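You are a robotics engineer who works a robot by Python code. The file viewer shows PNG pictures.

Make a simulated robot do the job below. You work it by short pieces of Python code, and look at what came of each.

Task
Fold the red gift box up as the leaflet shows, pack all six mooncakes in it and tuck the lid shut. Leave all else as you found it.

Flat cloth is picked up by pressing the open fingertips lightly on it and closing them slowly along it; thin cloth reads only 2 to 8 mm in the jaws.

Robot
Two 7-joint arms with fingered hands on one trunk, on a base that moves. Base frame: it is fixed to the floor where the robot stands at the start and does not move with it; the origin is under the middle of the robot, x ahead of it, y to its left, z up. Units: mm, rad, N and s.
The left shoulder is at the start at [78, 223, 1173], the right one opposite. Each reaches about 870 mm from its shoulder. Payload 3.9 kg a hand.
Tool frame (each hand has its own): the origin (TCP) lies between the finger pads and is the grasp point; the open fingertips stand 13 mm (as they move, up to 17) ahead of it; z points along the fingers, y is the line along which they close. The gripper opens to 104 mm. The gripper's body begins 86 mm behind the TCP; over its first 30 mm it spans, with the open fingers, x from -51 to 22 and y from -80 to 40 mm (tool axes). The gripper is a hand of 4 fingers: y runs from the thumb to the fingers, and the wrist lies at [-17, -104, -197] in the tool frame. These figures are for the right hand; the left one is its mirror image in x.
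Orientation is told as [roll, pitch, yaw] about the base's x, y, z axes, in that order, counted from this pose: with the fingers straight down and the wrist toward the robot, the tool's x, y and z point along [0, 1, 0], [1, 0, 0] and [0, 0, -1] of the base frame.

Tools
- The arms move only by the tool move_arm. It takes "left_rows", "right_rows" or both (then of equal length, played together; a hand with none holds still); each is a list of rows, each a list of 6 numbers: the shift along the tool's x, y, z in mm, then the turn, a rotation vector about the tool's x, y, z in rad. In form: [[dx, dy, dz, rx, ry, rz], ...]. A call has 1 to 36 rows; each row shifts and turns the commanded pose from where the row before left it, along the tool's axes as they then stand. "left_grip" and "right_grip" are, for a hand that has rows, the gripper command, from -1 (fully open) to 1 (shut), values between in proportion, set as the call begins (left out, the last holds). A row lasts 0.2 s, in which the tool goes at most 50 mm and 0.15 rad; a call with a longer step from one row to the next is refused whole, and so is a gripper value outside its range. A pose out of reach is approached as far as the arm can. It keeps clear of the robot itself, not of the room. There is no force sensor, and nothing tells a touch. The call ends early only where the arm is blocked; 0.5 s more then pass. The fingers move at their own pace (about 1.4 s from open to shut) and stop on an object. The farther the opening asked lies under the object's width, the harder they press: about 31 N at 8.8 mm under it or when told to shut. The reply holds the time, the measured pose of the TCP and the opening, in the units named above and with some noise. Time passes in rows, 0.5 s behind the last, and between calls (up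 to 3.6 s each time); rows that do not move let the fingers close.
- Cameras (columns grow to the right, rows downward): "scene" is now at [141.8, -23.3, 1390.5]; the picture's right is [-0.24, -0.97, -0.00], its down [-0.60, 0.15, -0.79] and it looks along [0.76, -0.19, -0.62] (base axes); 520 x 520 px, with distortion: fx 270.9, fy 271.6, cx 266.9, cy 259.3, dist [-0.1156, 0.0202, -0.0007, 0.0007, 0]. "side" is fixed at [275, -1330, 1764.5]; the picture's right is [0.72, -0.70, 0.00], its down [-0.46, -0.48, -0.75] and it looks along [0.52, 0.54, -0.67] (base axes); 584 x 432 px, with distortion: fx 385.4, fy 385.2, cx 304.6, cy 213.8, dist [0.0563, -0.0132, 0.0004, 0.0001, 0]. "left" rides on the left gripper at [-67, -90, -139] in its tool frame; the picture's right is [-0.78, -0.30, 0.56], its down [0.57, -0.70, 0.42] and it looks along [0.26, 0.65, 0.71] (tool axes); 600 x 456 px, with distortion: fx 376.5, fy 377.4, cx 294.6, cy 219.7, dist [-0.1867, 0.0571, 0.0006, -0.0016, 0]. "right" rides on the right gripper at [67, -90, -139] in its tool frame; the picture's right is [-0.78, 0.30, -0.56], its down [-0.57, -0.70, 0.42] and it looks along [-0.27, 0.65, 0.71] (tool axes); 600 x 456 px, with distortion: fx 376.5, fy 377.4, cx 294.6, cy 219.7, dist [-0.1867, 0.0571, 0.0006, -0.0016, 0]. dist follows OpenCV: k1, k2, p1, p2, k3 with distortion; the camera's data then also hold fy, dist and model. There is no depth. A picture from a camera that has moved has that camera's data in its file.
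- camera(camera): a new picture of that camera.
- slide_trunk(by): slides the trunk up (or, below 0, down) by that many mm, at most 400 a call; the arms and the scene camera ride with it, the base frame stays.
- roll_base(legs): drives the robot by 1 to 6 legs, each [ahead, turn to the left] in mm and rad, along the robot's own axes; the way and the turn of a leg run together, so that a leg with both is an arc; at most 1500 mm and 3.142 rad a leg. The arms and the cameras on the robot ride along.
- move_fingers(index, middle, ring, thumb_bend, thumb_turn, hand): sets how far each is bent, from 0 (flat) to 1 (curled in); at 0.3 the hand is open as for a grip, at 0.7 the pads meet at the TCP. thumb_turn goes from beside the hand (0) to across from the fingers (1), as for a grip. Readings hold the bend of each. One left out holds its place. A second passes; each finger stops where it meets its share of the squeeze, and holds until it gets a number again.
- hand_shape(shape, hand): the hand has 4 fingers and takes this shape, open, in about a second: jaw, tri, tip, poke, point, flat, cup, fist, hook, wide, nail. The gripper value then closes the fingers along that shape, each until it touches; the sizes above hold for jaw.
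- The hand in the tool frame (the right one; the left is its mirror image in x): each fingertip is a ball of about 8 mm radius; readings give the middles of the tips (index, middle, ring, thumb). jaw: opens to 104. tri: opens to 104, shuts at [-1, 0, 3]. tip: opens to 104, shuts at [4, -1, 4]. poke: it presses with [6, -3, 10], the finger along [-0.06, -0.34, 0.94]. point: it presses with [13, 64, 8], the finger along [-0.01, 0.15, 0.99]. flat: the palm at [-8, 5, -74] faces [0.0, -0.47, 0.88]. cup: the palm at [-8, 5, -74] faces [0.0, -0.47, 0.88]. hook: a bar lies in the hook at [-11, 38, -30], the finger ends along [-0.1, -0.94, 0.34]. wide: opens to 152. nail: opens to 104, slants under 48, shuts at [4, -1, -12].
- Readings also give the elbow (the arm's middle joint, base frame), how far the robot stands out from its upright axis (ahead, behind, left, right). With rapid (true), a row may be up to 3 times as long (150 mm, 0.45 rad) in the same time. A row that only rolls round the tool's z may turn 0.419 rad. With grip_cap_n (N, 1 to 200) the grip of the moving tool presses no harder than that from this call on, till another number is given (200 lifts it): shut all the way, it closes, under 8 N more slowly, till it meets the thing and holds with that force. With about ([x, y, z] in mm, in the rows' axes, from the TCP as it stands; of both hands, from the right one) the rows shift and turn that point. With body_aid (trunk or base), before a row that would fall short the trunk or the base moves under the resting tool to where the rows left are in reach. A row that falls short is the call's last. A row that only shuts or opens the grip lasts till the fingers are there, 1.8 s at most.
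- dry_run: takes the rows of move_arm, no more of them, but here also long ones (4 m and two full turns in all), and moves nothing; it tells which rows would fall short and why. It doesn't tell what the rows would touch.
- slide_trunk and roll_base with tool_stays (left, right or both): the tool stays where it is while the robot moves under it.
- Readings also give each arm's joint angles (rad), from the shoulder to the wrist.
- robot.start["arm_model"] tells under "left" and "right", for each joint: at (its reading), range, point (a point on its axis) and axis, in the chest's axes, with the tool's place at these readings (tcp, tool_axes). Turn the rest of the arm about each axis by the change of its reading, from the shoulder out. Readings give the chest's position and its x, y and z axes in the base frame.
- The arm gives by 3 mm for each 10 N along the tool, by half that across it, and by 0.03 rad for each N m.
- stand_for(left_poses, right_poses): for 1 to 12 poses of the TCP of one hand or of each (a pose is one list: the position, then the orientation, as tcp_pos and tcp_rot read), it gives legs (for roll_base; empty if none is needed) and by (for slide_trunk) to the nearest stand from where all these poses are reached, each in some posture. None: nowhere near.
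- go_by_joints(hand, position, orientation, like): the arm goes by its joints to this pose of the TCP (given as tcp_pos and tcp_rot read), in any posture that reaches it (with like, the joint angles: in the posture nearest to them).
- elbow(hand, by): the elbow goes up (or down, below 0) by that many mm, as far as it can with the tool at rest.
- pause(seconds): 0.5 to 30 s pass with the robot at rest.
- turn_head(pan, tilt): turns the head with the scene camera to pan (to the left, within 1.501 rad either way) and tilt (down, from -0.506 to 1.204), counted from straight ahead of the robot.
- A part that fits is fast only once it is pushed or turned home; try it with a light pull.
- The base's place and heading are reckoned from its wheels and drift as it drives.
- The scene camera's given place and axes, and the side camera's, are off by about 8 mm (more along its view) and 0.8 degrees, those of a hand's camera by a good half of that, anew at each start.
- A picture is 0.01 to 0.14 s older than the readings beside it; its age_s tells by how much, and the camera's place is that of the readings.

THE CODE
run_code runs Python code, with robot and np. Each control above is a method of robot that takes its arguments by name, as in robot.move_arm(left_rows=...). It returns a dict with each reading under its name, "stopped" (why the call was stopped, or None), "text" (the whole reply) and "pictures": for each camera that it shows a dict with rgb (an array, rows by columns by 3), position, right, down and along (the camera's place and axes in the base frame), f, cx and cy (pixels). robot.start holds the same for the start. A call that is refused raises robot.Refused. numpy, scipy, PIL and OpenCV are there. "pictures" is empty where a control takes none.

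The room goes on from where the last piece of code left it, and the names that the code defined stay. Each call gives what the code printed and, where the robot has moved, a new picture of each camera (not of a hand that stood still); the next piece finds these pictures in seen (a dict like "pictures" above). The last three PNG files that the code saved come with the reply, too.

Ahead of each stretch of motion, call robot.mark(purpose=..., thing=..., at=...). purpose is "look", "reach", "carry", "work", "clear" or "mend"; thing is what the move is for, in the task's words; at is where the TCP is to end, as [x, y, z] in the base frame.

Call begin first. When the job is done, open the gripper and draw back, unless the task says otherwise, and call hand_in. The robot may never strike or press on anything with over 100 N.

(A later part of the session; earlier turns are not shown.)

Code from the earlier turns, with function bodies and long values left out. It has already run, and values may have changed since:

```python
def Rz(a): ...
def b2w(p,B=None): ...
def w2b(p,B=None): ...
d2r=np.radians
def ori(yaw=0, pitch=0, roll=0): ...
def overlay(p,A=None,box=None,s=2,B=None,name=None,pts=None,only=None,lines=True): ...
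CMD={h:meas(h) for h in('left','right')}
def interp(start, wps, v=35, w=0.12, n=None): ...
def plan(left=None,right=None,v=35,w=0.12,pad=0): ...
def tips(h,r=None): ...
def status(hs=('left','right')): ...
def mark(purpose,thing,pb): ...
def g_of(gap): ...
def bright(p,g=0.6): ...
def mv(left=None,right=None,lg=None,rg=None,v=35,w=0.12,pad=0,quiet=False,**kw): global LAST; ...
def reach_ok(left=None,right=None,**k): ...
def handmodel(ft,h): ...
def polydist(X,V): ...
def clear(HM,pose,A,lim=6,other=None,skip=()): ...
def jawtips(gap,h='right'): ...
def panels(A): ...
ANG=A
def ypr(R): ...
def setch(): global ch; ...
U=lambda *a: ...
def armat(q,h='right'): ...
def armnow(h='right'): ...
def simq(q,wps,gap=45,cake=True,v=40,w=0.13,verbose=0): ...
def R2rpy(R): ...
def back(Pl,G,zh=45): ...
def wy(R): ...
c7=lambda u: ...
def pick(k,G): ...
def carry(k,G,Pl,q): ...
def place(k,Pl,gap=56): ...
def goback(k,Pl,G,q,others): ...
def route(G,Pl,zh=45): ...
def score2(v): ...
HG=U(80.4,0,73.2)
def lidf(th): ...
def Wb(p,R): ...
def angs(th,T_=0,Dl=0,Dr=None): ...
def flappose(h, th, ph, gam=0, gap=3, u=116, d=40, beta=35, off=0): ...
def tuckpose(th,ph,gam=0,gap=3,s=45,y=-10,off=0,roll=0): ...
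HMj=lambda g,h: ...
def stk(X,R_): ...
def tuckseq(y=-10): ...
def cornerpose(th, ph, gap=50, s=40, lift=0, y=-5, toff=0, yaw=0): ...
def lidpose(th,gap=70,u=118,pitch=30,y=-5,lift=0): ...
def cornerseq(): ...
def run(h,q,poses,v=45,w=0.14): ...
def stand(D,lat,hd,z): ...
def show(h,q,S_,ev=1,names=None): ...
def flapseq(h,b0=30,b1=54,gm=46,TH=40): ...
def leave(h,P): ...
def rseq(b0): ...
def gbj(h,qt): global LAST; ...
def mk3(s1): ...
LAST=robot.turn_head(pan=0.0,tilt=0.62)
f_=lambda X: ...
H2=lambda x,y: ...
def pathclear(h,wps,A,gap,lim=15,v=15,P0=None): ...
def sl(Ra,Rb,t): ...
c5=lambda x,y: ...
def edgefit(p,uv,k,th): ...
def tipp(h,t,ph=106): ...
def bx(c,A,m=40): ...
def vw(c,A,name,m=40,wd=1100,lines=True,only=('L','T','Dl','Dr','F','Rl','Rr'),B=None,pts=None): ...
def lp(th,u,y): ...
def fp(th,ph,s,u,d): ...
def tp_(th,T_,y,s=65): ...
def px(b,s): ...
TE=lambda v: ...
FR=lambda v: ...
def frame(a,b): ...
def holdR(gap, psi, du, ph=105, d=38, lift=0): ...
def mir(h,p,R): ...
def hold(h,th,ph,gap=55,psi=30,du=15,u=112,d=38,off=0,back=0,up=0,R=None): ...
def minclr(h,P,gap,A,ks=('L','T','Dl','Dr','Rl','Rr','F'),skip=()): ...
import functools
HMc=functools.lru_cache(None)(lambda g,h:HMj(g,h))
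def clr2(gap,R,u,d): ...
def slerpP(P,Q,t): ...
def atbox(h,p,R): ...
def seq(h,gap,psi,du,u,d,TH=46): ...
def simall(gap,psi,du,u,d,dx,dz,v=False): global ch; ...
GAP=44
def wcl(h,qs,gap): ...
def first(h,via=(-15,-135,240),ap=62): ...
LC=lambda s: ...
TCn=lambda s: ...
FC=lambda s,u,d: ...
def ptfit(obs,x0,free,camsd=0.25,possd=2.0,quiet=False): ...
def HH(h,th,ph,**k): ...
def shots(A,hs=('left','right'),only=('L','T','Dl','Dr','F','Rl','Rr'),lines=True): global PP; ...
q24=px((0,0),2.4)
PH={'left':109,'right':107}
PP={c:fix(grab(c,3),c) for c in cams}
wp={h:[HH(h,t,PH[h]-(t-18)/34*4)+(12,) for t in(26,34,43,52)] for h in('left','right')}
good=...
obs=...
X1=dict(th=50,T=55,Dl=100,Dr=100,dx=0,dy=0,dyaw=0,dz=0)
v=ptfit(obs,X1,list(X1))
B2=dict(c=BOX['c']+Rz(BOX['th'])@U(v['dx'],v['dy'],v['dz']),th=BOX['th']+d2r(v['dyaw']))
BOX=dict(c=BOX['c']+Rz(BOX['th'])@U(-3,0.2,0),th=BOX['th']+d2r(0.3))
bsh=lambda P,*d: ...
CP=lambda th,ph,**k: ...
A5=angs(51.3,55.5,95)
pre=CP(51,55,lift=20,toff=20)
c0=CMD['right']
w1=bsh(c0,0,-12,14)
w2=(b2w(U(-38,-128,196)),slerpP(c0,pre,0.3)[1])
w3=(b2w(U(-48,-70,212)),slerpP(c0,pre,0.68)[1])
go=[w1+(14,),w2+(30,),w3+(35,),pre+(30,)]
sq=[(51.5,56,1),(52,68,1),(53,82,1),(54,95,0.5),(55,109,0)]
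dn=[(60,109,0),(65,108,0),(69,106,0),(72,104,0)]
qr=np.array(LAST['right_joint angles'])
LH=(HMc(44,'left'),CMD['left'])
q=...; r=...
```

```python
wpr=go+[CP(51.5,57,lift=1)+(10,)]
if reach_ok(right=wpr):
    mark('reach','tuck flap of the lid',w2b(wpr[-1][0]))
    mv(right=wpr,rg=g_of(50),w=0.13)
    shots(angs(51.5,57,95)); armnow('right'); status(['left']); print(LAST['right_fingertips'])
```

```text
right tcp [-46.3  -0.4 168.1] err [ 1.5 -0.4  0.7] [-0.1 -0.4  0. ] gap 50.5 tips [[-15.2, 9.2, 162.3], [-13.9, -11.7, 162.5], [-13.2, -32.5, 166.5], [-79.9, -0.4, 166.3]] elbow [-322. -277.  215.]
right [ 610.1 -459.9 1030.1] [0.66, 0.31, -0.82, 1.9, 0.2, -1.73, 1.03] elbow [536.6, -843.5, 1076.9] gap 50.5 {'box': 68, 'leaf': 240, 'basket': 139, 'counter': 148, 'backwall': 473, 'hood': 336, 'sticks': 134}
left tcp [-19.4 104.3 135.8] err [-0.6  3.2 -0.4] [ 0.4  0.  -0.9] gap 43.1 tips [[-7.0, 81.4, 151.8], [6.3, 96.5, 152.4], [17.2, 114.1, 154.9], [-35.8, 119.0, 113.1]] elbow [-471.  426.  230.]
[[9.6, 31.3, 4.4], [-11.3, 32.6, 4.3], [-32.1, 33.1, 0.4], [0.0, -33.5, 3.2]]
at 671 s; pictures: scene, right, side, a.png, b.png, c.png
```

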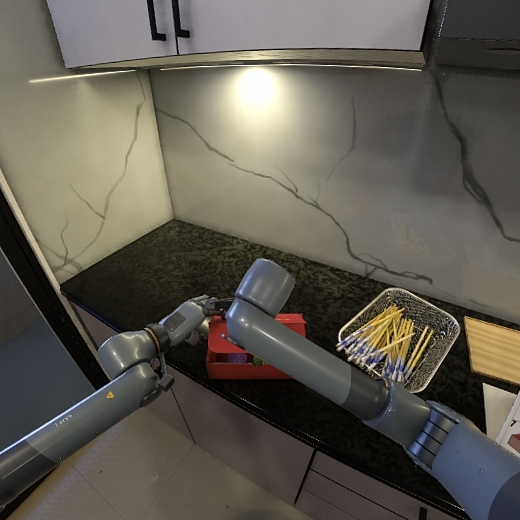

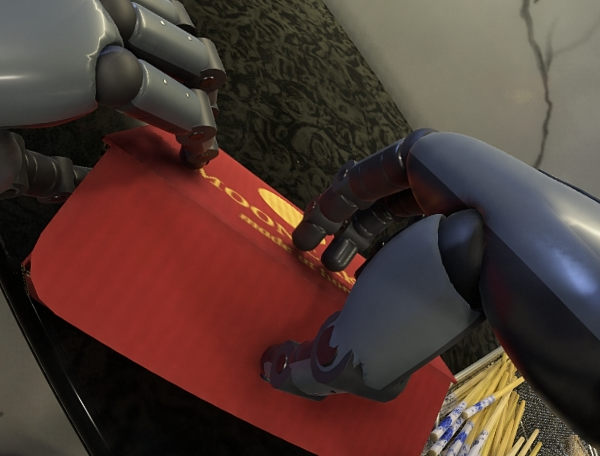

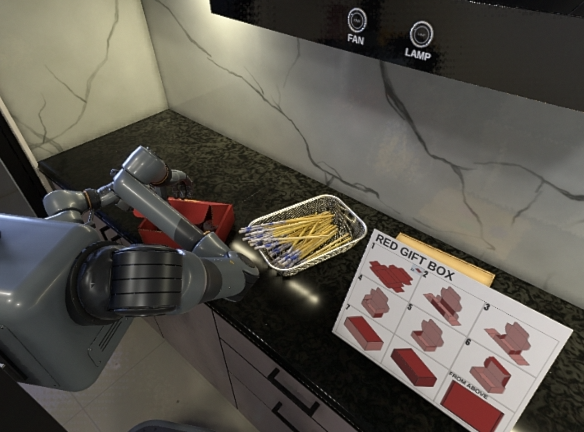

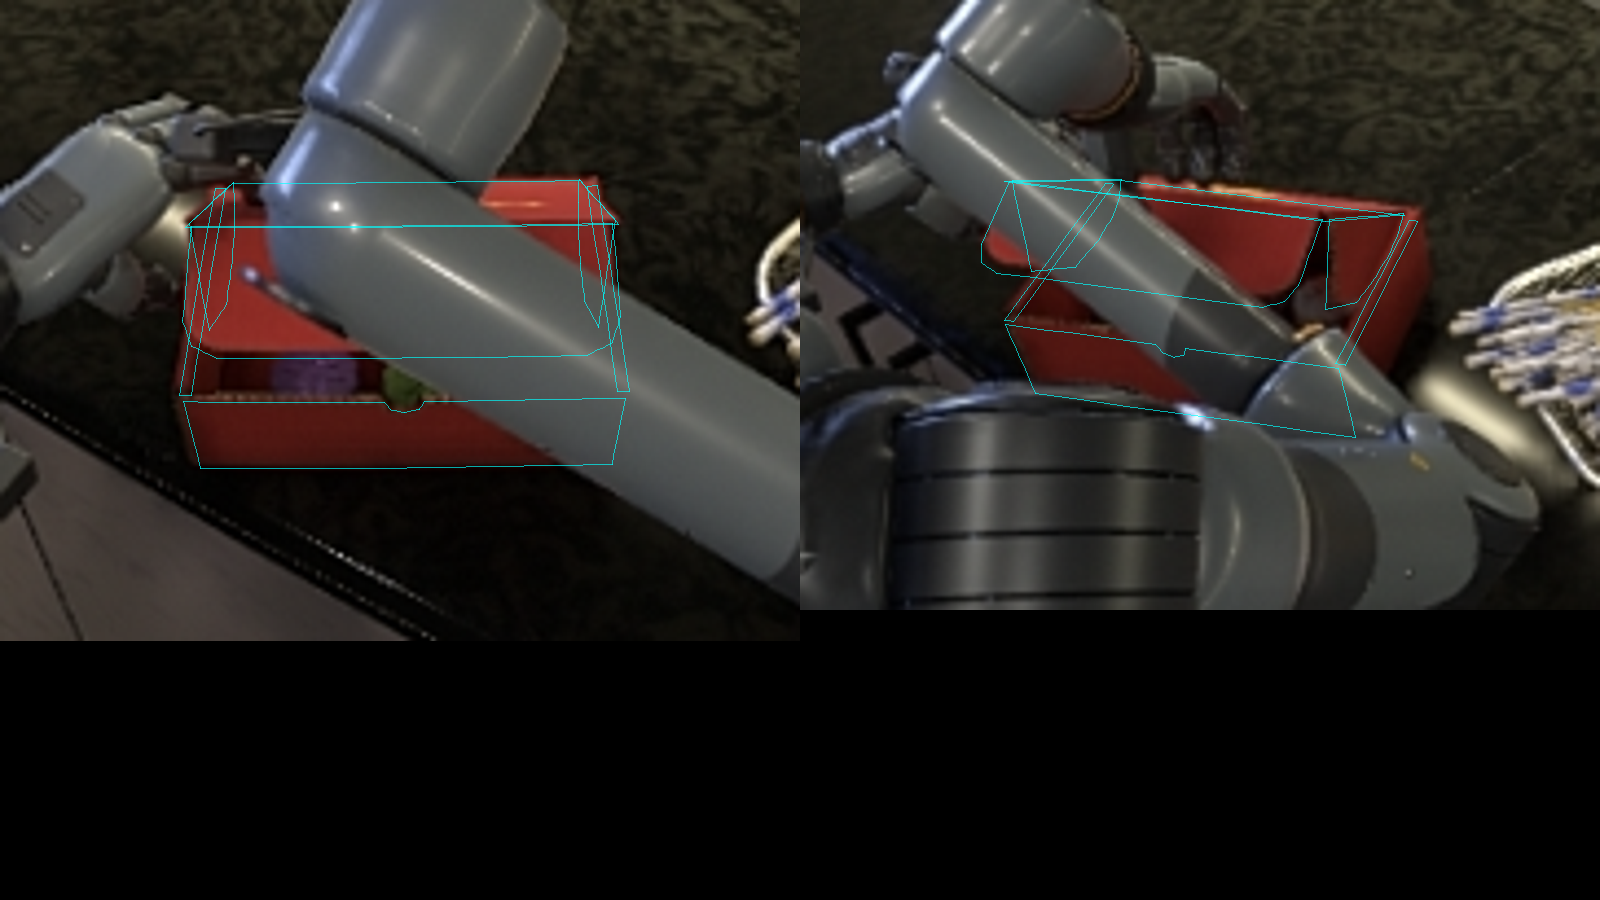

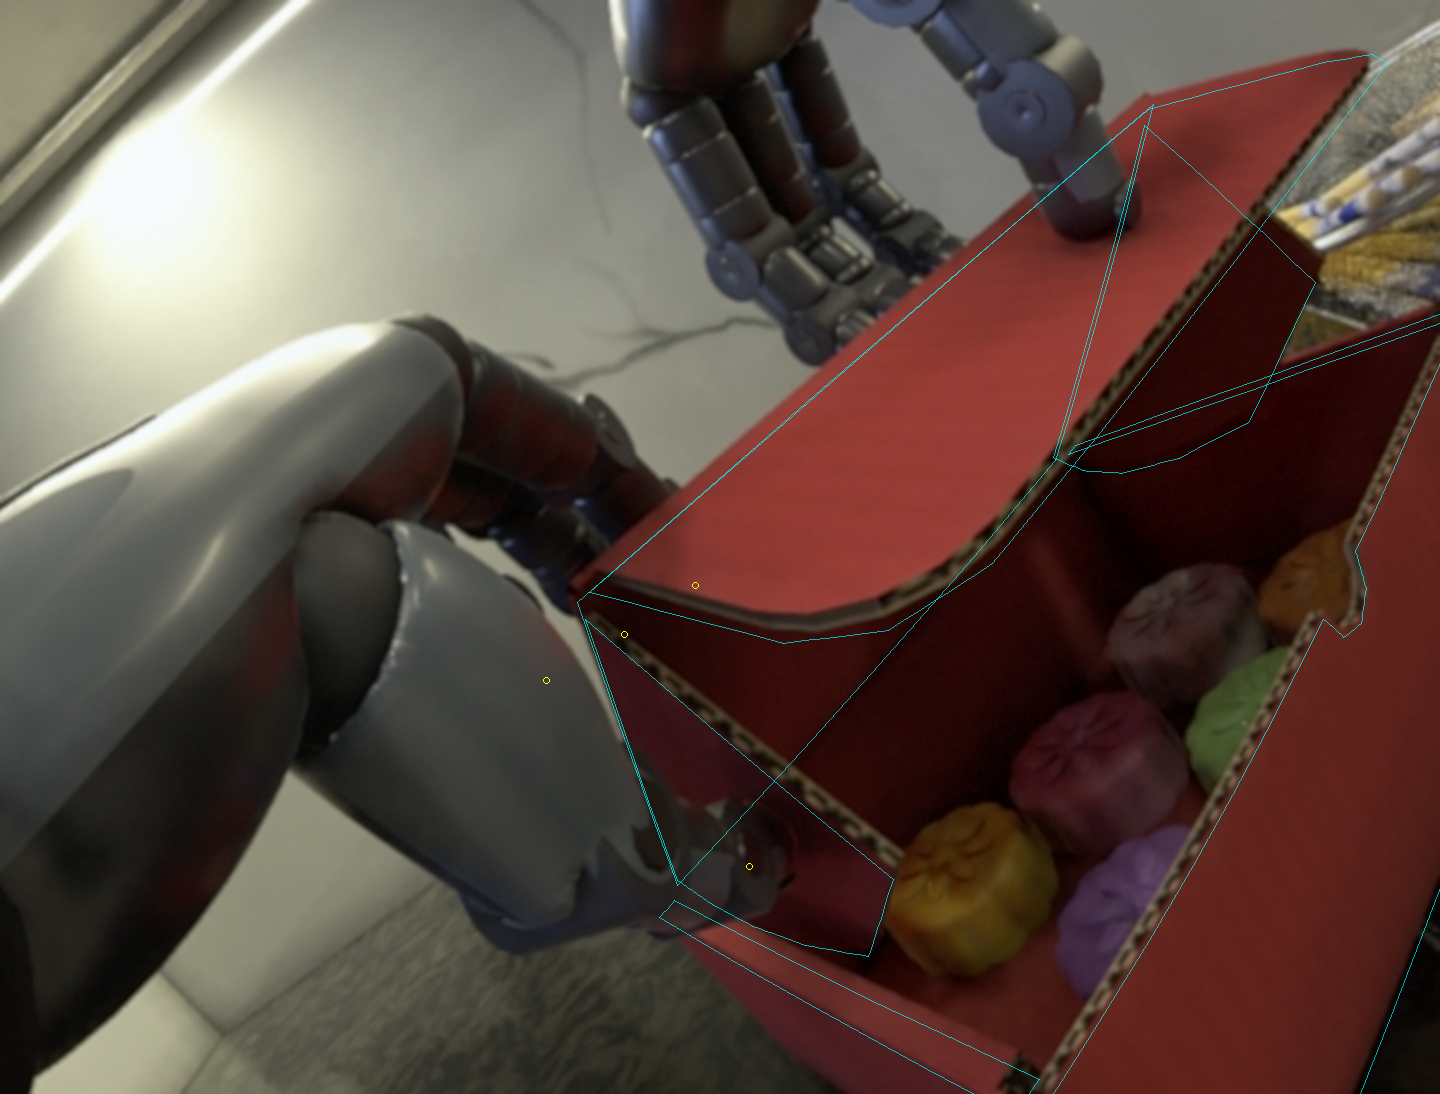

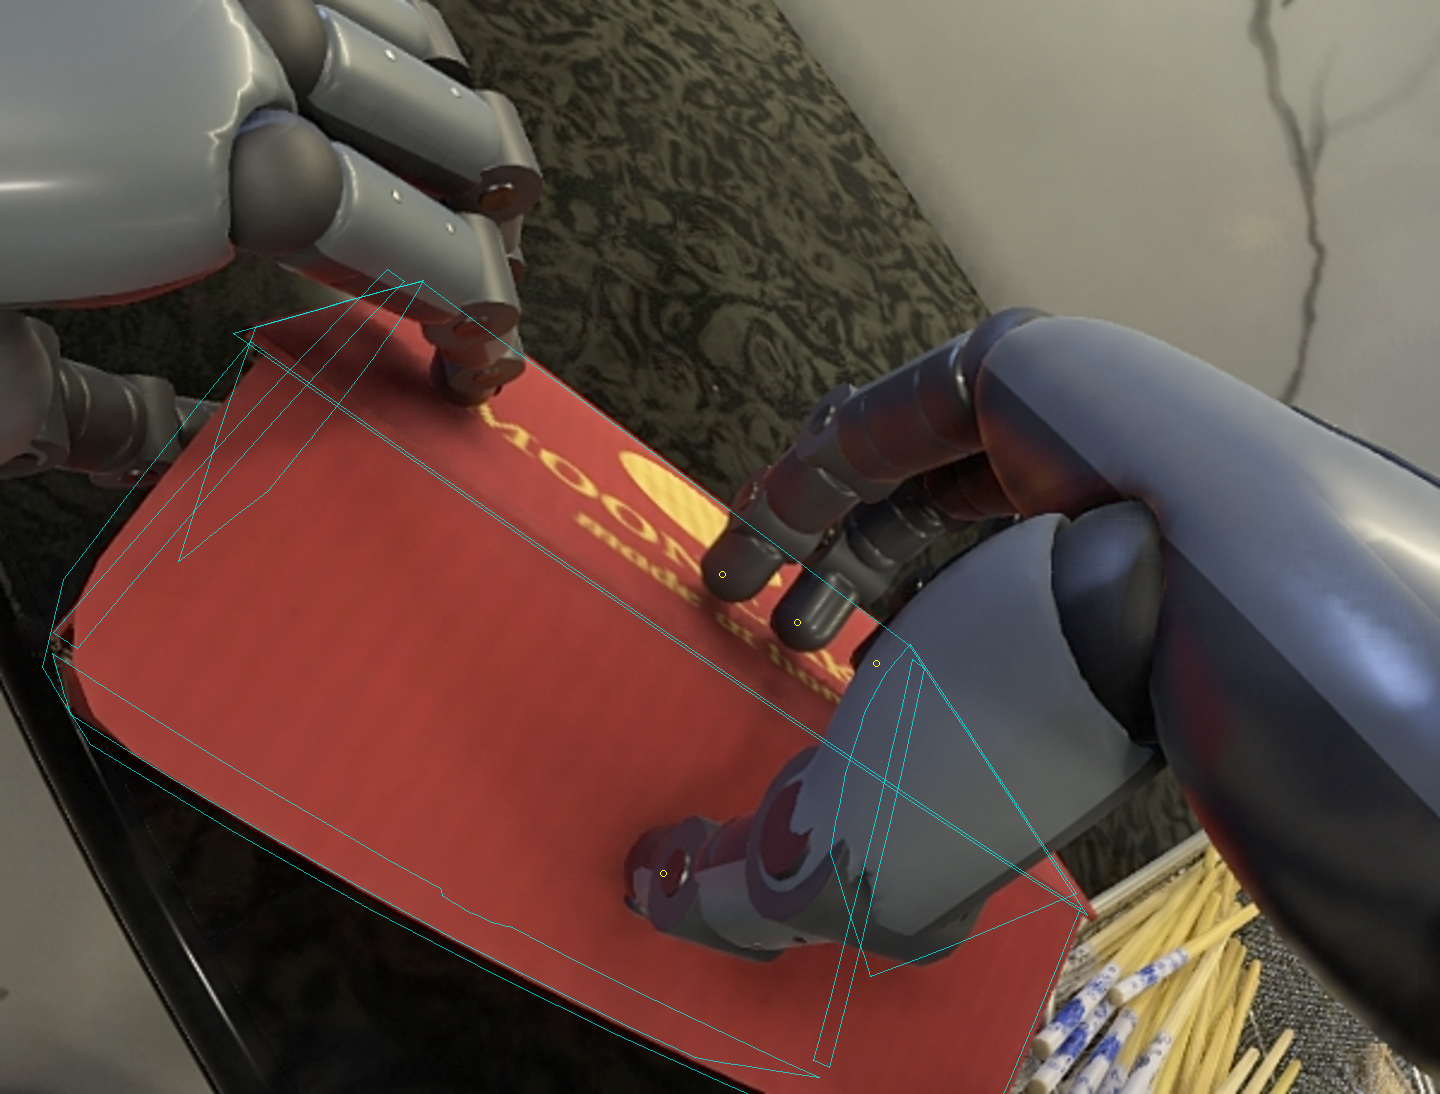

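```python
wpr=[CP(th,ph,lift=lf)+(7,) for th,ph,lf in[(52,68,0),(53,82,0),(54.5,95,0),(56.5,109,0)]]
wpl=[bsh(CMD['left'],5,30,12)+(8,)]
if reach_ok(left=wpl,right=wpr,w=0.09):
    mark('work','tuck flap of the lid',w2b(wpr[-1][0]))
    mv(left=wpl,right=wpr,w=0.09)
    shots(angs(56.5,107,90)); armnow('right'); print(LAST['right_fingertips'])
```

```text
left tcp [-10.1 131.8 147.3] err [ 3.7  0.7 -0.9] [ 0.4  0.  -0.7] gap 42.9 tips [[2.3, 109.0, 163.3], [15.6, 124.0, 163.9], [26.5, 141.7, 166.4], [-25.4, 145.6, 125.2]] elbow [-465.  450.  259.]
right tcp [-36.3   1.2 135.2] err [0.1 1.2 0.8] [ 0.1 -0.2  0.3] gap 49.9 tips [[-5.0, 11.0, 139.6], [-3.7, -9.9, 140.1], [-4.2, -30.7, 144.0], [-68.4, 2.6, 123.1]] elbow [-352. -307.  200.]
right [ 617.5 -452.9  997.2] [0.55, 0.42, -1.0, 1.92, -0.17, -1.44, 1.2] elbow [528.7, -885.1, 1062.3] gap 49.9 {'box': 41, 'leaf': 217, 'basket': 143, 'counter': 111, 'backwall': 475, 'hood': 400, 'sticks': 139}
[[9.6, 31.3, 4.4], [-11.3, 32.6, 4.3], [-32.1, 33.1, 0.4], [1.6, -34.2, 2.8]]
at 673 s; pictures: scene, right, left, side, a.png, b.png, c.png
```

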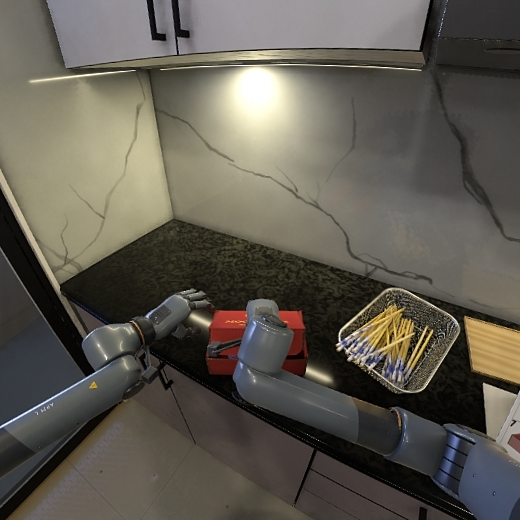

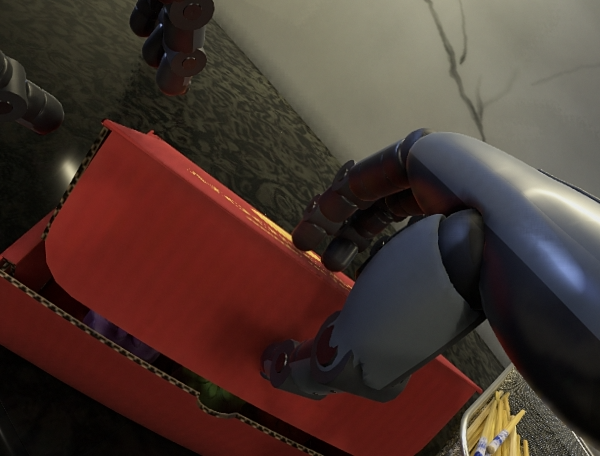

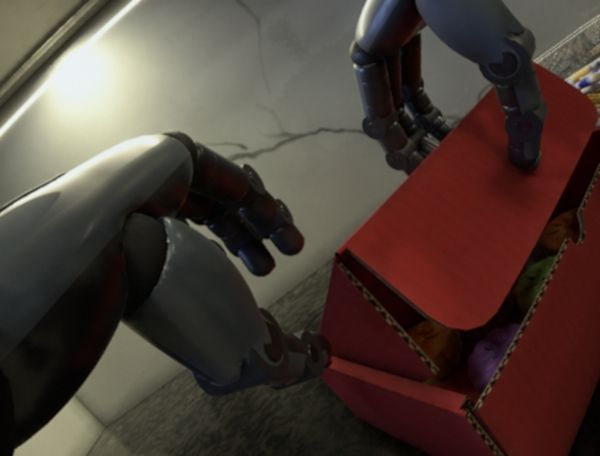

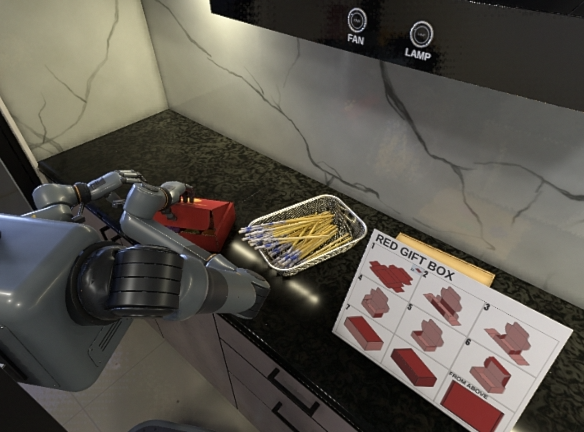

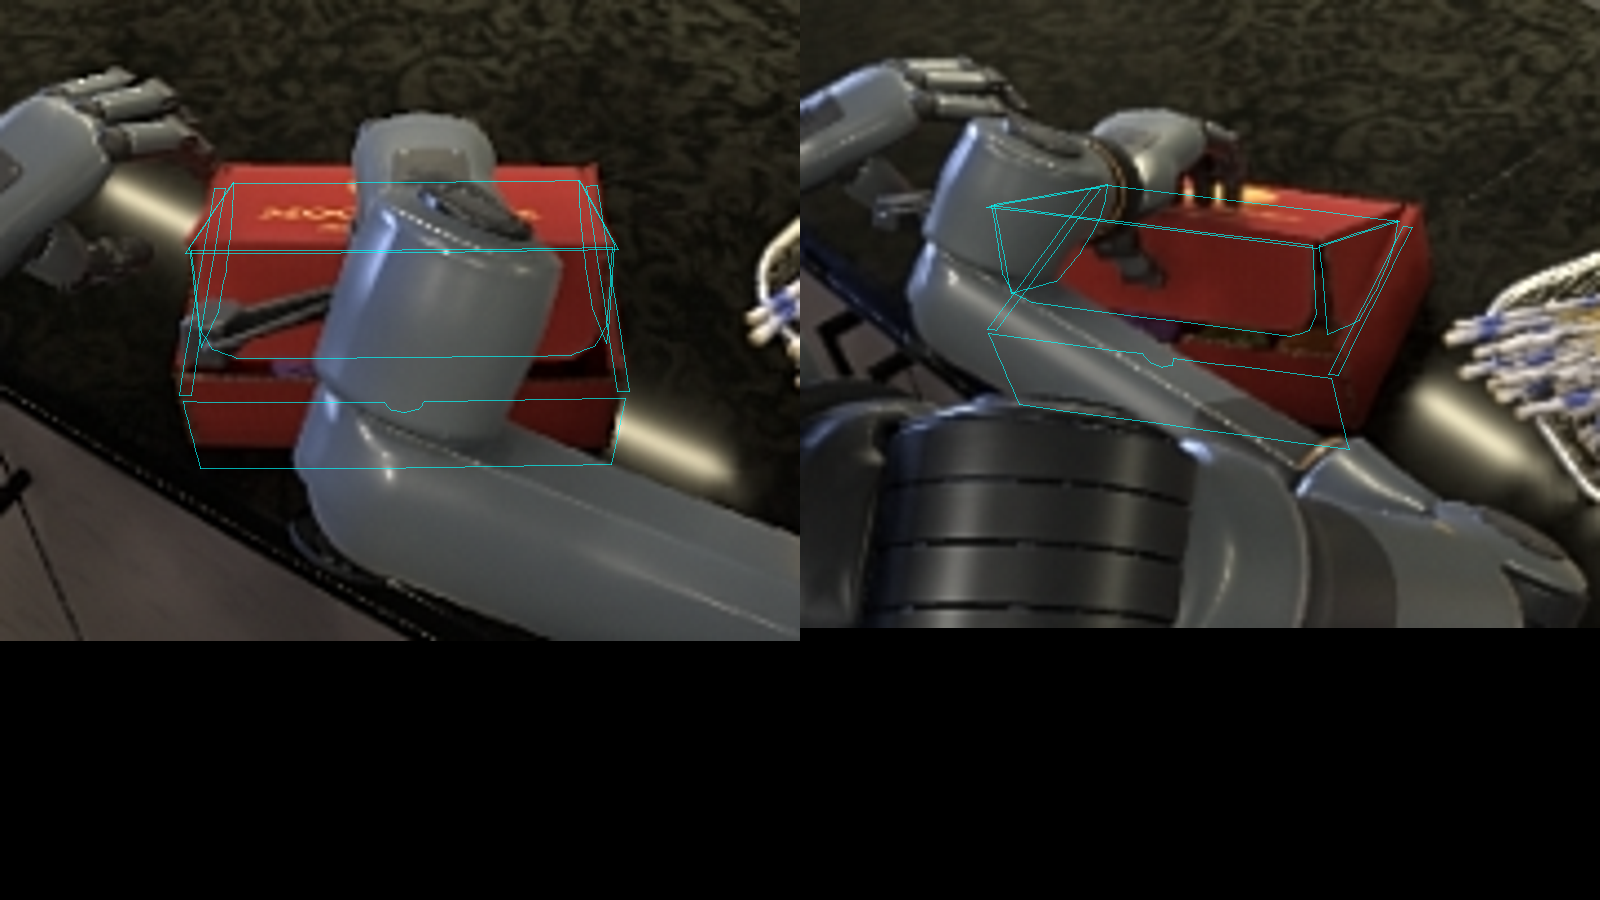

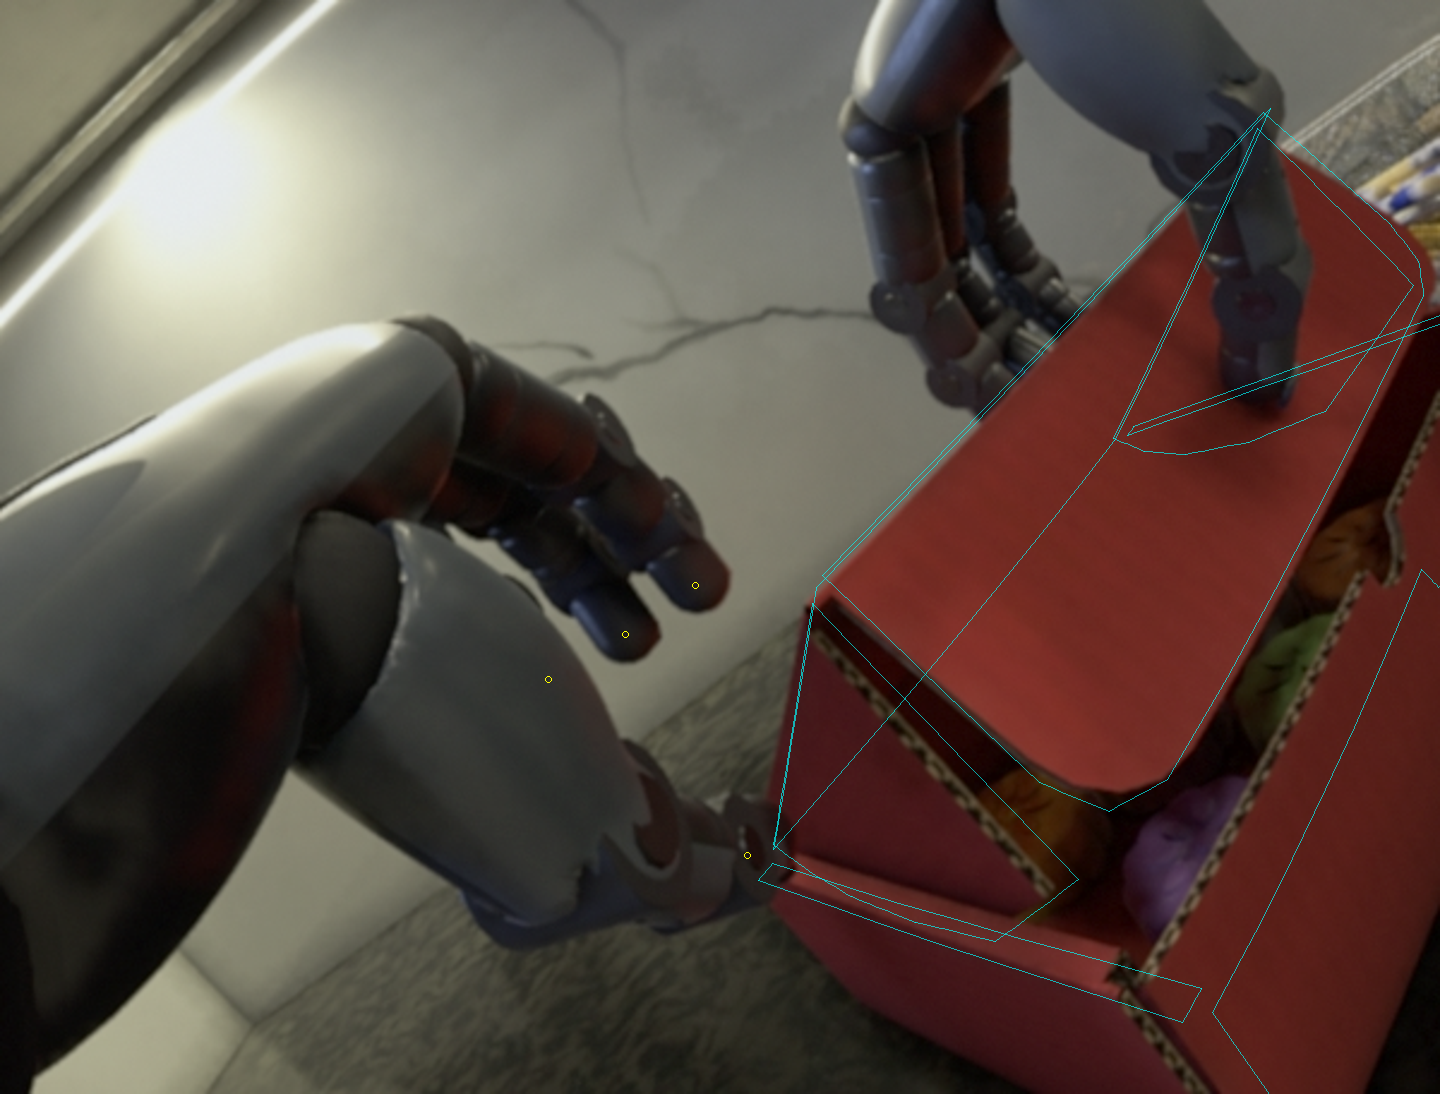

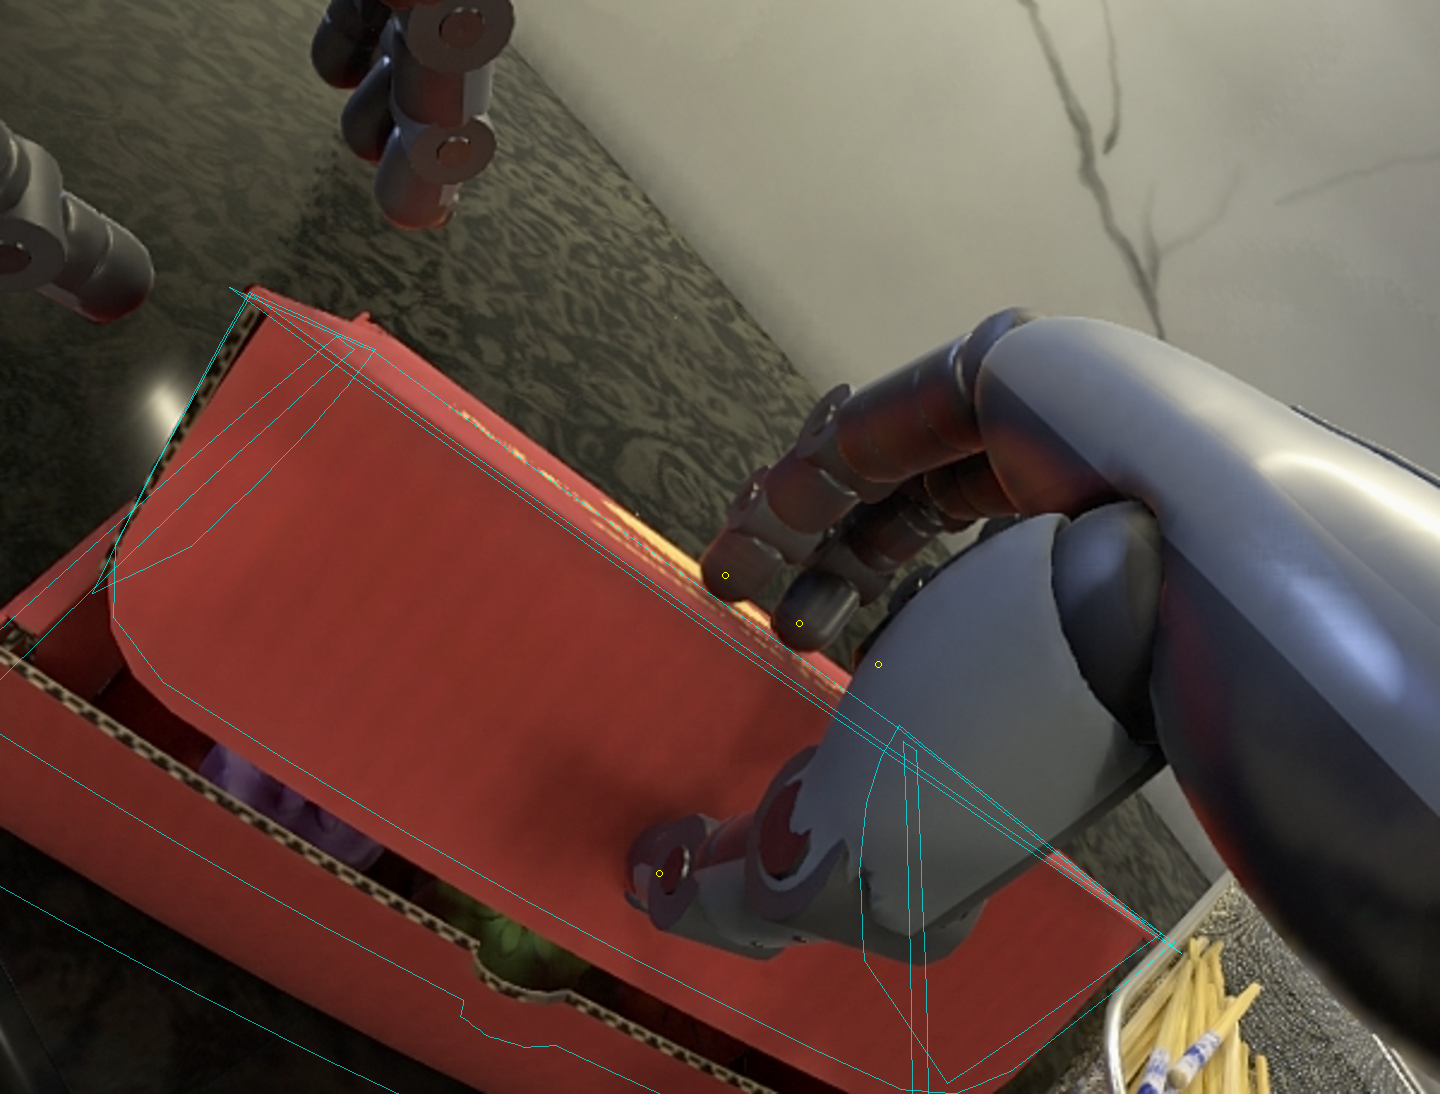

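```python
obs=[('right',q24(253,290),LC(1)),('right',q24(1160,937),LC(-1)),('right',q24(250,763),TE),('right',q24(560,945),TE),('right',q24(100,720),FR),('right',q24(400,905),FR),('right',q24(700,1060),FR),('right',q24(520,994),lambda v:U(-80.5,0,62)),
('left',q24(808,603),LC(1)),('left',q24(1050,893),FC(1,123.5,63.5)),('left',q24(1250,635),TE),('left',q24(1350,445),TE),('left',q24(1170,935),FR),('left',q24(1300,690),FR),('left',q24(1420,440),FR),('left',q24(1125,990),lambda v:U(-80.7,121,71.7)),('left',q24(860,1000),lambda v:U(80.5,125.5,-1))]
print(panels(ANG)['F'].round(1))
X1=dict(th=58,T=100,Dl=88,Dr=88,dx=14,dy=0,dyaw=0,dz=0)
v=ptfit(obs,X1,['th','T','Dl','dx','dy','dyaw','dz'])
B2=dict(c=BOX['c']+Rz(BOX['th'])@U(v['dx'],v['dy'],v['dz']),th=BOX['th']+d2r(v['dyaw']))
print('tuck tip in the box',tp_(v['th'],v['T'],0))
def rel(h,v,B2):
    X=w2b(b2w(tips(h)),B2); eu,n=lidf(v['th']); t,m=lidf(v['th']+v['T']); c=lp(v['th'],154.5,0)
    print('fingers u,over',[(round(float((x-HG)@eu),1),round(float(-(x-HG)@n),1)) for x in X[:3]],'thumb s,off',round(float((X[3]-c)@t),1),round(float(-(X[3]-c)@m),1),X[3].round(1))
rel('right',v,B2)
A=angs(v['th'],v['T'],v['Dl'])
overlay(bright(PP['right'],0.6),A,(0,80,520,456),2.8,B2,'a.png',None,('L','T','Dl','F','Rl'),True)
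overlay(bright(PP['left'],0.6),A,(280,0,600,456),3,B2,'b.png',None,('L','T','Dl','F','Rl','Sl'),True)
vw('scene',A,'c.png',B=B2)
```

```text
[[ -78.2 -121.    -0.8]
 [ -78.2  121.    -0.8]
 [ -80.7  121.    71.7]
 [ -80.7   11.    71.7]
 [ -80.5    7.8   63.9]
 [ -80.3    0.    60.7]
 [ -80.5   -7.8   63.9]
 [ -80.7  -11.    71.7]
 [ -80.7 -121.    71.7]]
{'th': (59.6, 0.2), 'T': (90.7, 0.7), 'Dl': (90.6, 0.5), 'dx': (11.4, 1.6), 'dy': (-1.1, 1.6), 'dyaw': (-0.6, 0.2), 'dz': (3.2, 1.6)}
 cam {'left': (array([ 0.2, -0.3, -0.3]), array([-0.5, -1.5,  1. ])), 'right': (array([-0.2,  0.4,  0.3]), array([ 0.5,  1.5, -1. ]))} 
 res [-0.2  1.5  2.4  1.7  0.  -0.6  0.2 -0.8 -0.7 -2.5 -2.  -1.7  2.6 -3.  -2.   0.1  1.3 -1.7  0.8  0.7  4.2 -2.4 -0.8  2.5]
tuck tip in the box [-85.1   0.   94.8]
fingers u,over [(115.6, 5.6), (114.5, 6.8), (116.7, 10.0)] thumb s,off 40.6 7.8 [-79.8   2.9 119.9]
at 673 s; pictures: a.png, b.png, c.png
```

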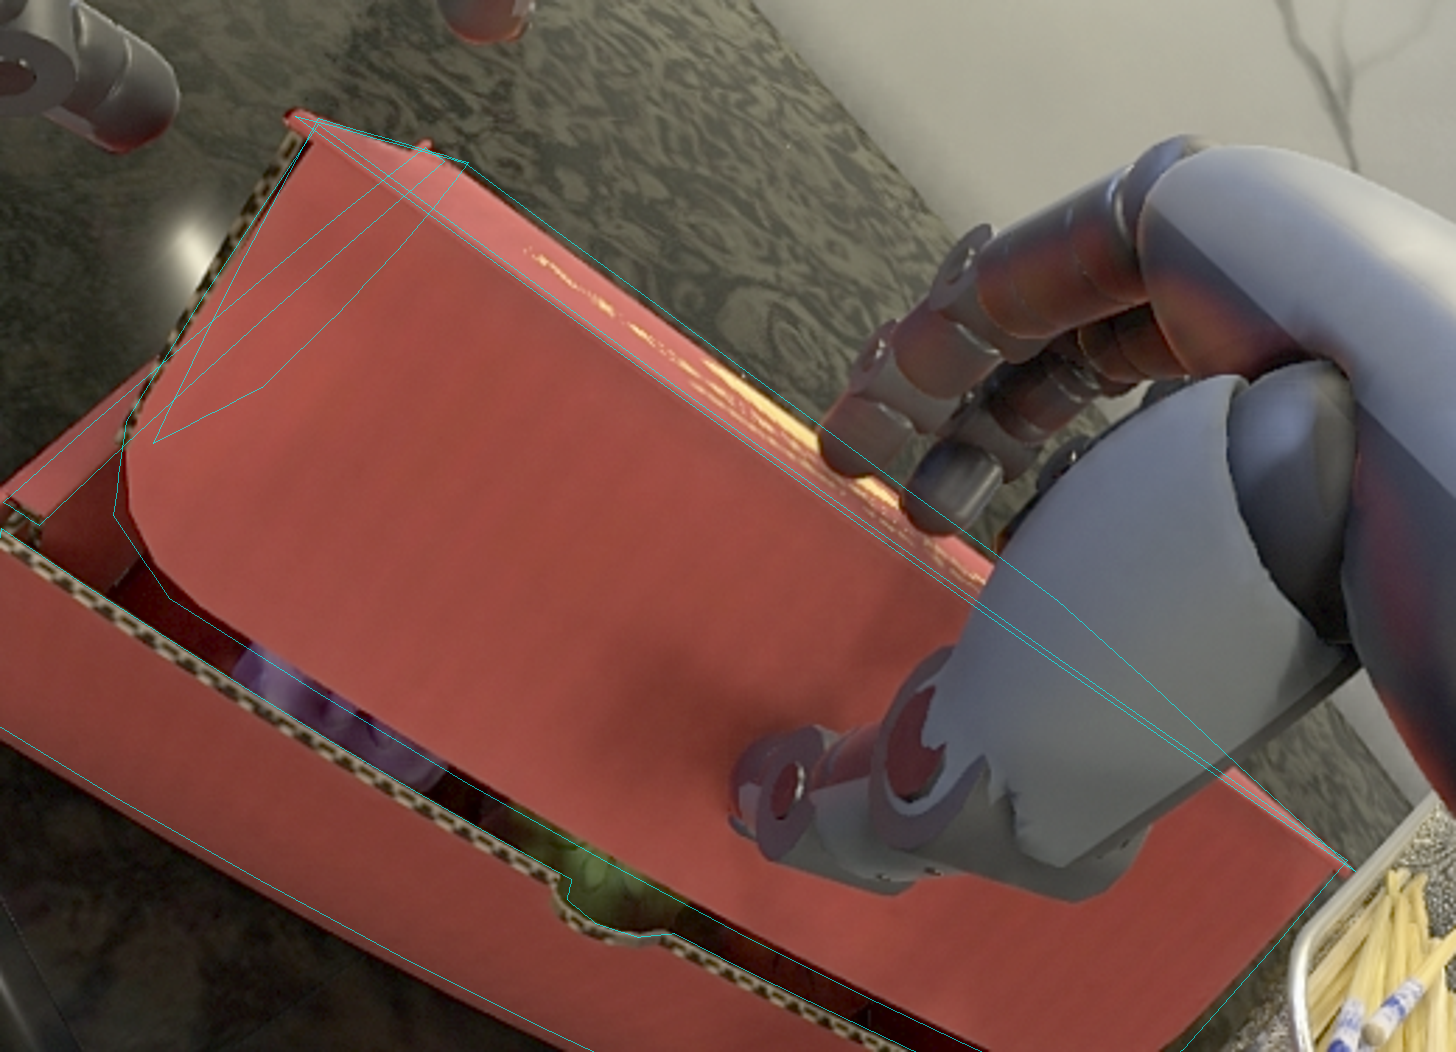

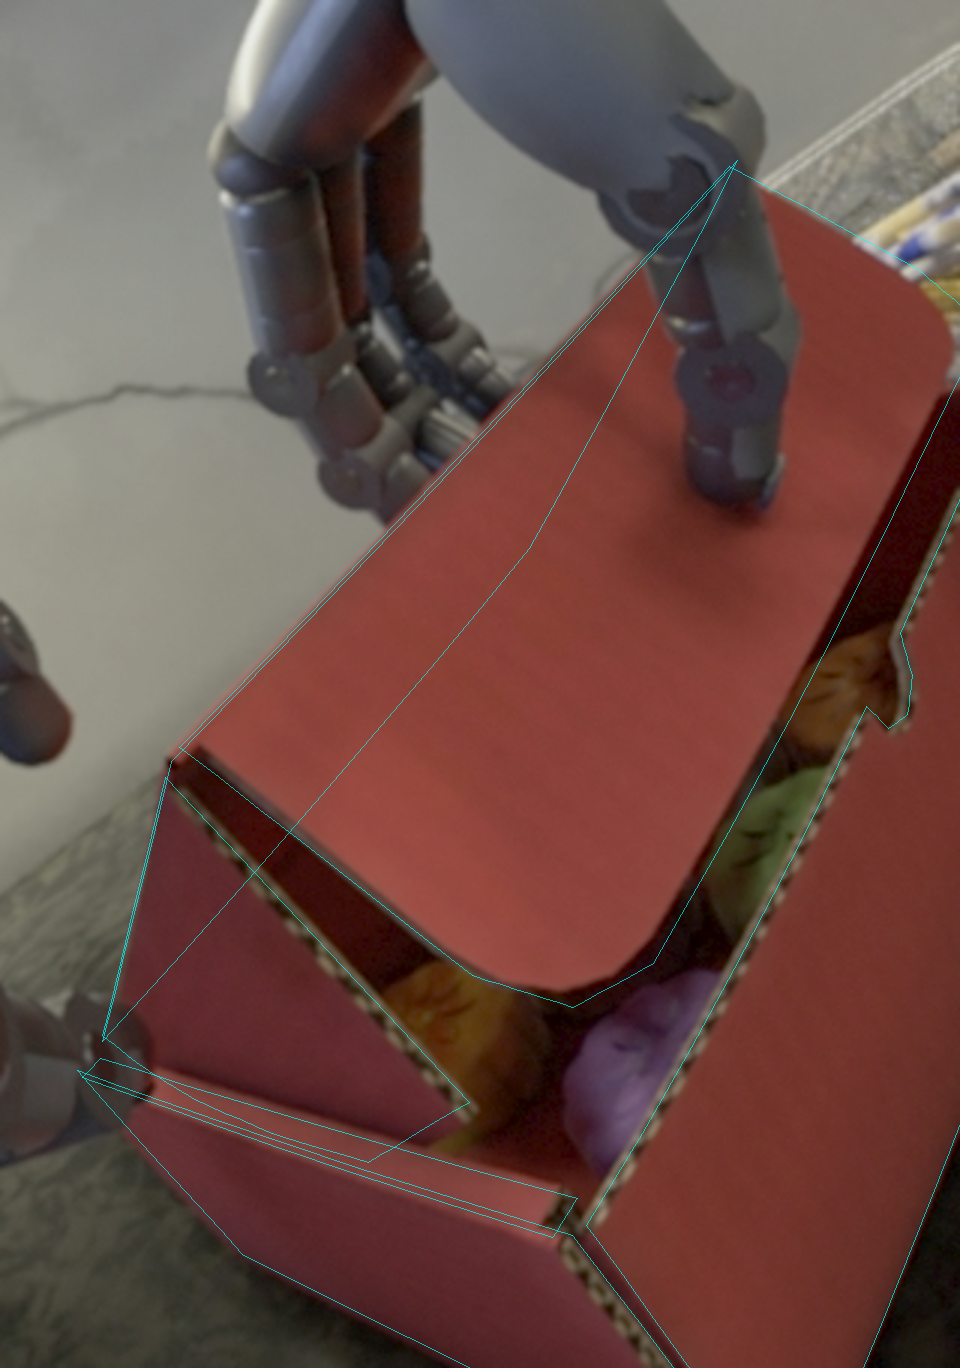

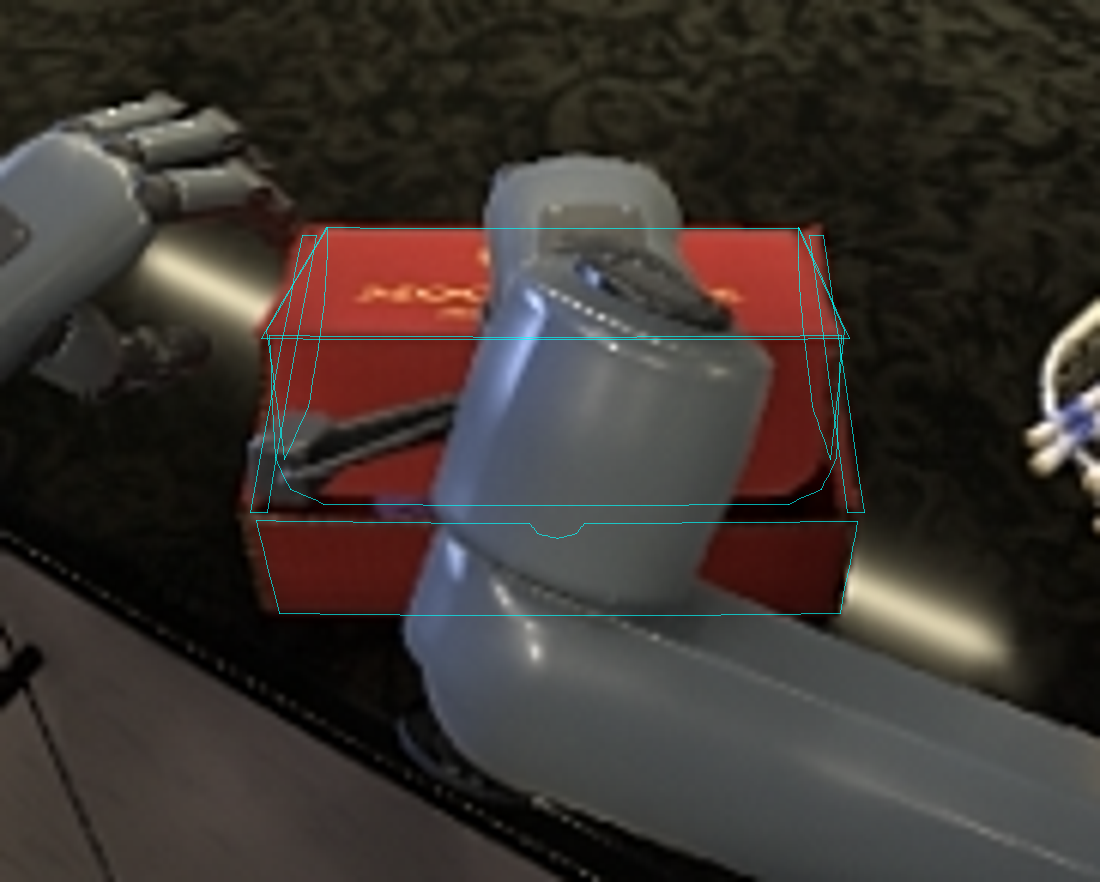

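```python
BOX=dict(c=BOX['c']+Rz(BOX['th'])@U(12,-0.5,0),th=BOX['th']-d2r(0.4)); setch(); status()
def jt(gap,h):
    f=jawtips(gap,h); t=gap/104; f[:,2]-=16*t*(1-t)-1.5*4*t*(1-t); return f
HMr=functools.lru_cache(None)(lambda g,h:handmodel(jt(g,h),h))
A6=angs(59,93,89); P6={k:v for k,v in panels(A6).items() if k in('L','B','Dl','Sl','Rl','T')}
HR=HMr(50,'right'); XR=w2b(CMD['right'][0]+HR[1]@CMD['right'][1].T)
ql=np.array(LAST['left_joint angles']); sh=w2b(armat(ql,'left')[1][1]); print(sh)
def stop(gap,yi,zi,yaw,pitch,roll,xo=0):
    R=ori(yaw,pitch,roll); return U(90.2+xo,yi,zi)-R@jt(gap,'left')[0],R
out=[]
for gap in(44,75,104):
  Hm=HMr(gap,'left'); nm=np.array(Hm[0])
  for yi in(30,45,60):
    for yaw in range(-90,-29,10):
      for pitch in(-10,0,15,30,45):
        for roll in(-30,-20,-10,0,10,20,30):
            p,R=stop(gap,yi,56,yaw,pitch,roll); wr=p+R@U(17,-104,-197); dist=np.linalg.norm(wr-sh)
            if dist>640: continue
            X=p+Hm[1]@R.T
            if (X[:,2]-Hm[2]).min()<12: continue
            best=(99,)
            for k,V in P6.items():
                dd=polydist(X,V)-Hm[2]
                if k in'BL': dd[nm=='indextip']+=7; dd[nm=='middletip']+=3; dd[nm=='index']+=2
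                i=dd.argmin()
                if dd[i]<best[0]: best=(round(float(dd[i]),1),str(nm[i]),k)
            inside=((X[:,0]<80)&(np.abs(X[:,1])<125)&(X[:,2]<73+(80-X[:,0])*0.6)&(X[:,0]>-60)).any()
            o=(np.linalg.norm(X[:,None]-XR[None],axis=2)-Hm[2][:,None]-HR[2][None]).min()
            if best[0]>3 and not inside and o>15: out.append((round(dist),gap,yi,yaw,pitch,roll,best,round(o),wr.round().tolist()))
for yi in(30,45,60):
    for o in sorted([o for o in out if o[2]==yi])[:9]: print(o)
```

```text
left tcp [-23.  132.1 147.3] err [ 3.7  0.7 -0.9] [ 0.4  0.  -0.7] gap 42.9 tips [[-10.4, 109.4, 163.3], [2.8, 124.5, 163.9], [13.5, 142.3, 166.4], [-38.4, 145.8, 125.2]] elbow [-480.  447.  259.]
right tcp [-48.3   1.4 135.2] err [0.  1.2 0.8] [ 0.1 -0.2  0.3] gap 49.9 tips [[-17.1, 11.4, 139.6], [-15.6, -9.5, 140.1], [-15.9, -30.3, 144.0], [-80.4, 2.6, 123.1]] elbow [-362. -309.  200.]
[-532.8  214.7  422.5]
(634, 104, 30, -60, -10, -10, (4.4, 'index', 'L'), 87, [81.0, 172.0, 273.0])
(609, 104, 45, -50, -10, -10, (4.4, 'index', 'L'), 81, [57.0, 183.0, 273.0])
(621, 104, 45, -50, 0, -20, (4.7, 'index', 'L'), 111, [59.0, 231.0, 234.0])
(633, 104, 45, -60, -10, -10, (4.4, 'index', 'L'), 101, [81.0, 187.0, 273.0])
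(634, 104, 45, -50, -10, -20, (6.4, 'index', 'L'), 104, [80.0, 206.0, 260.0])
(573, 75, 60, -50, 0, 0, (3.4, 'thumbtip', 'Rl'), 87, [16.0, 192.0, 257.0])
(586, 104, 60, -40, -10, -10, (4.2, 'index', 'L'), 75, [33.0, 190.0, 273.0])
(591, 104, 60, -40, 0, -20, (3.9, 'index', 'L'), 113, [27.0, 238.0, 234.0])
(600, 75, 60, -50, 0, -10, (3.8, 'thumbtip', 'Sl'), 104, [42.0, 214.0, 250.0])
(607, 104, 60, -40, -10, -20, (5.9, 'index', 'L'), 99, [52.0, 217.0, 260.0])
(609, 104, 60, -50, -10, -10, (4.4, 'index', 'L'), 96, [57.0, 198.0, 273.0])
(610, 75, 60, -60, -10, 0, (4.4, 'index', 'L'), 86, [58.0, 170.0, 280.0])
(612, 104, 60, -40, 15, -30, (3.2, 'index', 'B'), 122, [19.0, 283.0, 167.0])
(616, 104, 60, -40, 0, -30, (5.7, 'index', 'L'), 123, [46.0, 261.0, 215.0])
at 673 s; pictures: none, as the robot has not moved
```

```python
SP=lambda xo=0,zi=58:Wb(*stop(104,48,zi,-47,-8,-12,xo))
cL=CMD['left']; S1=bsh(SP(),10,10,66)
wl=[(b2w(U(22,128,160)),slerpP(cL,S1,0.6)[1],30),S1+(30,),bsh(SP(),8,3,0)+(22,),SP(0)+(5,)]
r=run('left',ql,wl,30,0.13); print(r[1:6],r[0].round(2),w2b(SP()[0]).round())
for g in(44,104):
    Hm=HMr(g,'left'); worst={}
    for P in interp(cL,[w[:2] for w in wl],8,0.05):
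        X=w2b(P[0]+Hm[1]@P[1].T)
        for k,V in P6.items():
            dd=polydist(X,V)-Hm[2]; i=dd.argmin()
            if dd[i]<worst.get(k,(15,))[0]: worst[k]=(round(dd[i],1),Hm[0][i],w2b(P[0]).round().tolist())
        worst['other']=min(worst.get('other',999),round((np.linalg.norm(X[:,None]-XR[None],axis=2)-Hm[2][:,None]-HR[2][None]).min()))
        if g==44 and w2b(P[0])[0]>50: break
    print(g,worst)
print(w2b(SP()[0]+jt(104,'left')@SP()[1].T).round(), len(plan(left=wl,w=0.13)['left']))
print(reach_ok(left=wl,w=0.13))
```

```text
(0.49, 0.0, 418, 596, 0.26) [ 1.2  0.7 -1.3  1.2  1.7 -0.9 -0.2] [59. 99. 67.]
44 {'other': 73}
104 {'other': 65, 'B': (np.float64(0.9), 'indextip', [59.0, 99.0, 67.0]), 'L': (np.float64(2.4), 'index', [59.0, 99.0, 67.0]), 'Sl': (np.float64(10.1), 'thumbtip', [59.0, 99.0, 67.0]), 'Rl': (np.float64(9.4), 'thumbtip', [59.0, 99.0, 67.0]), 'Dl': (np.float64(9.1), 'thumb', [59.0, 99.0, 67.0])}
[[ 90.  48.  58.]
 [107.  63.  52.]
 [124.  80.  51.]
 [ 19. 143.  74.]] 14
True
at 673 s; pictures: scene, side
```

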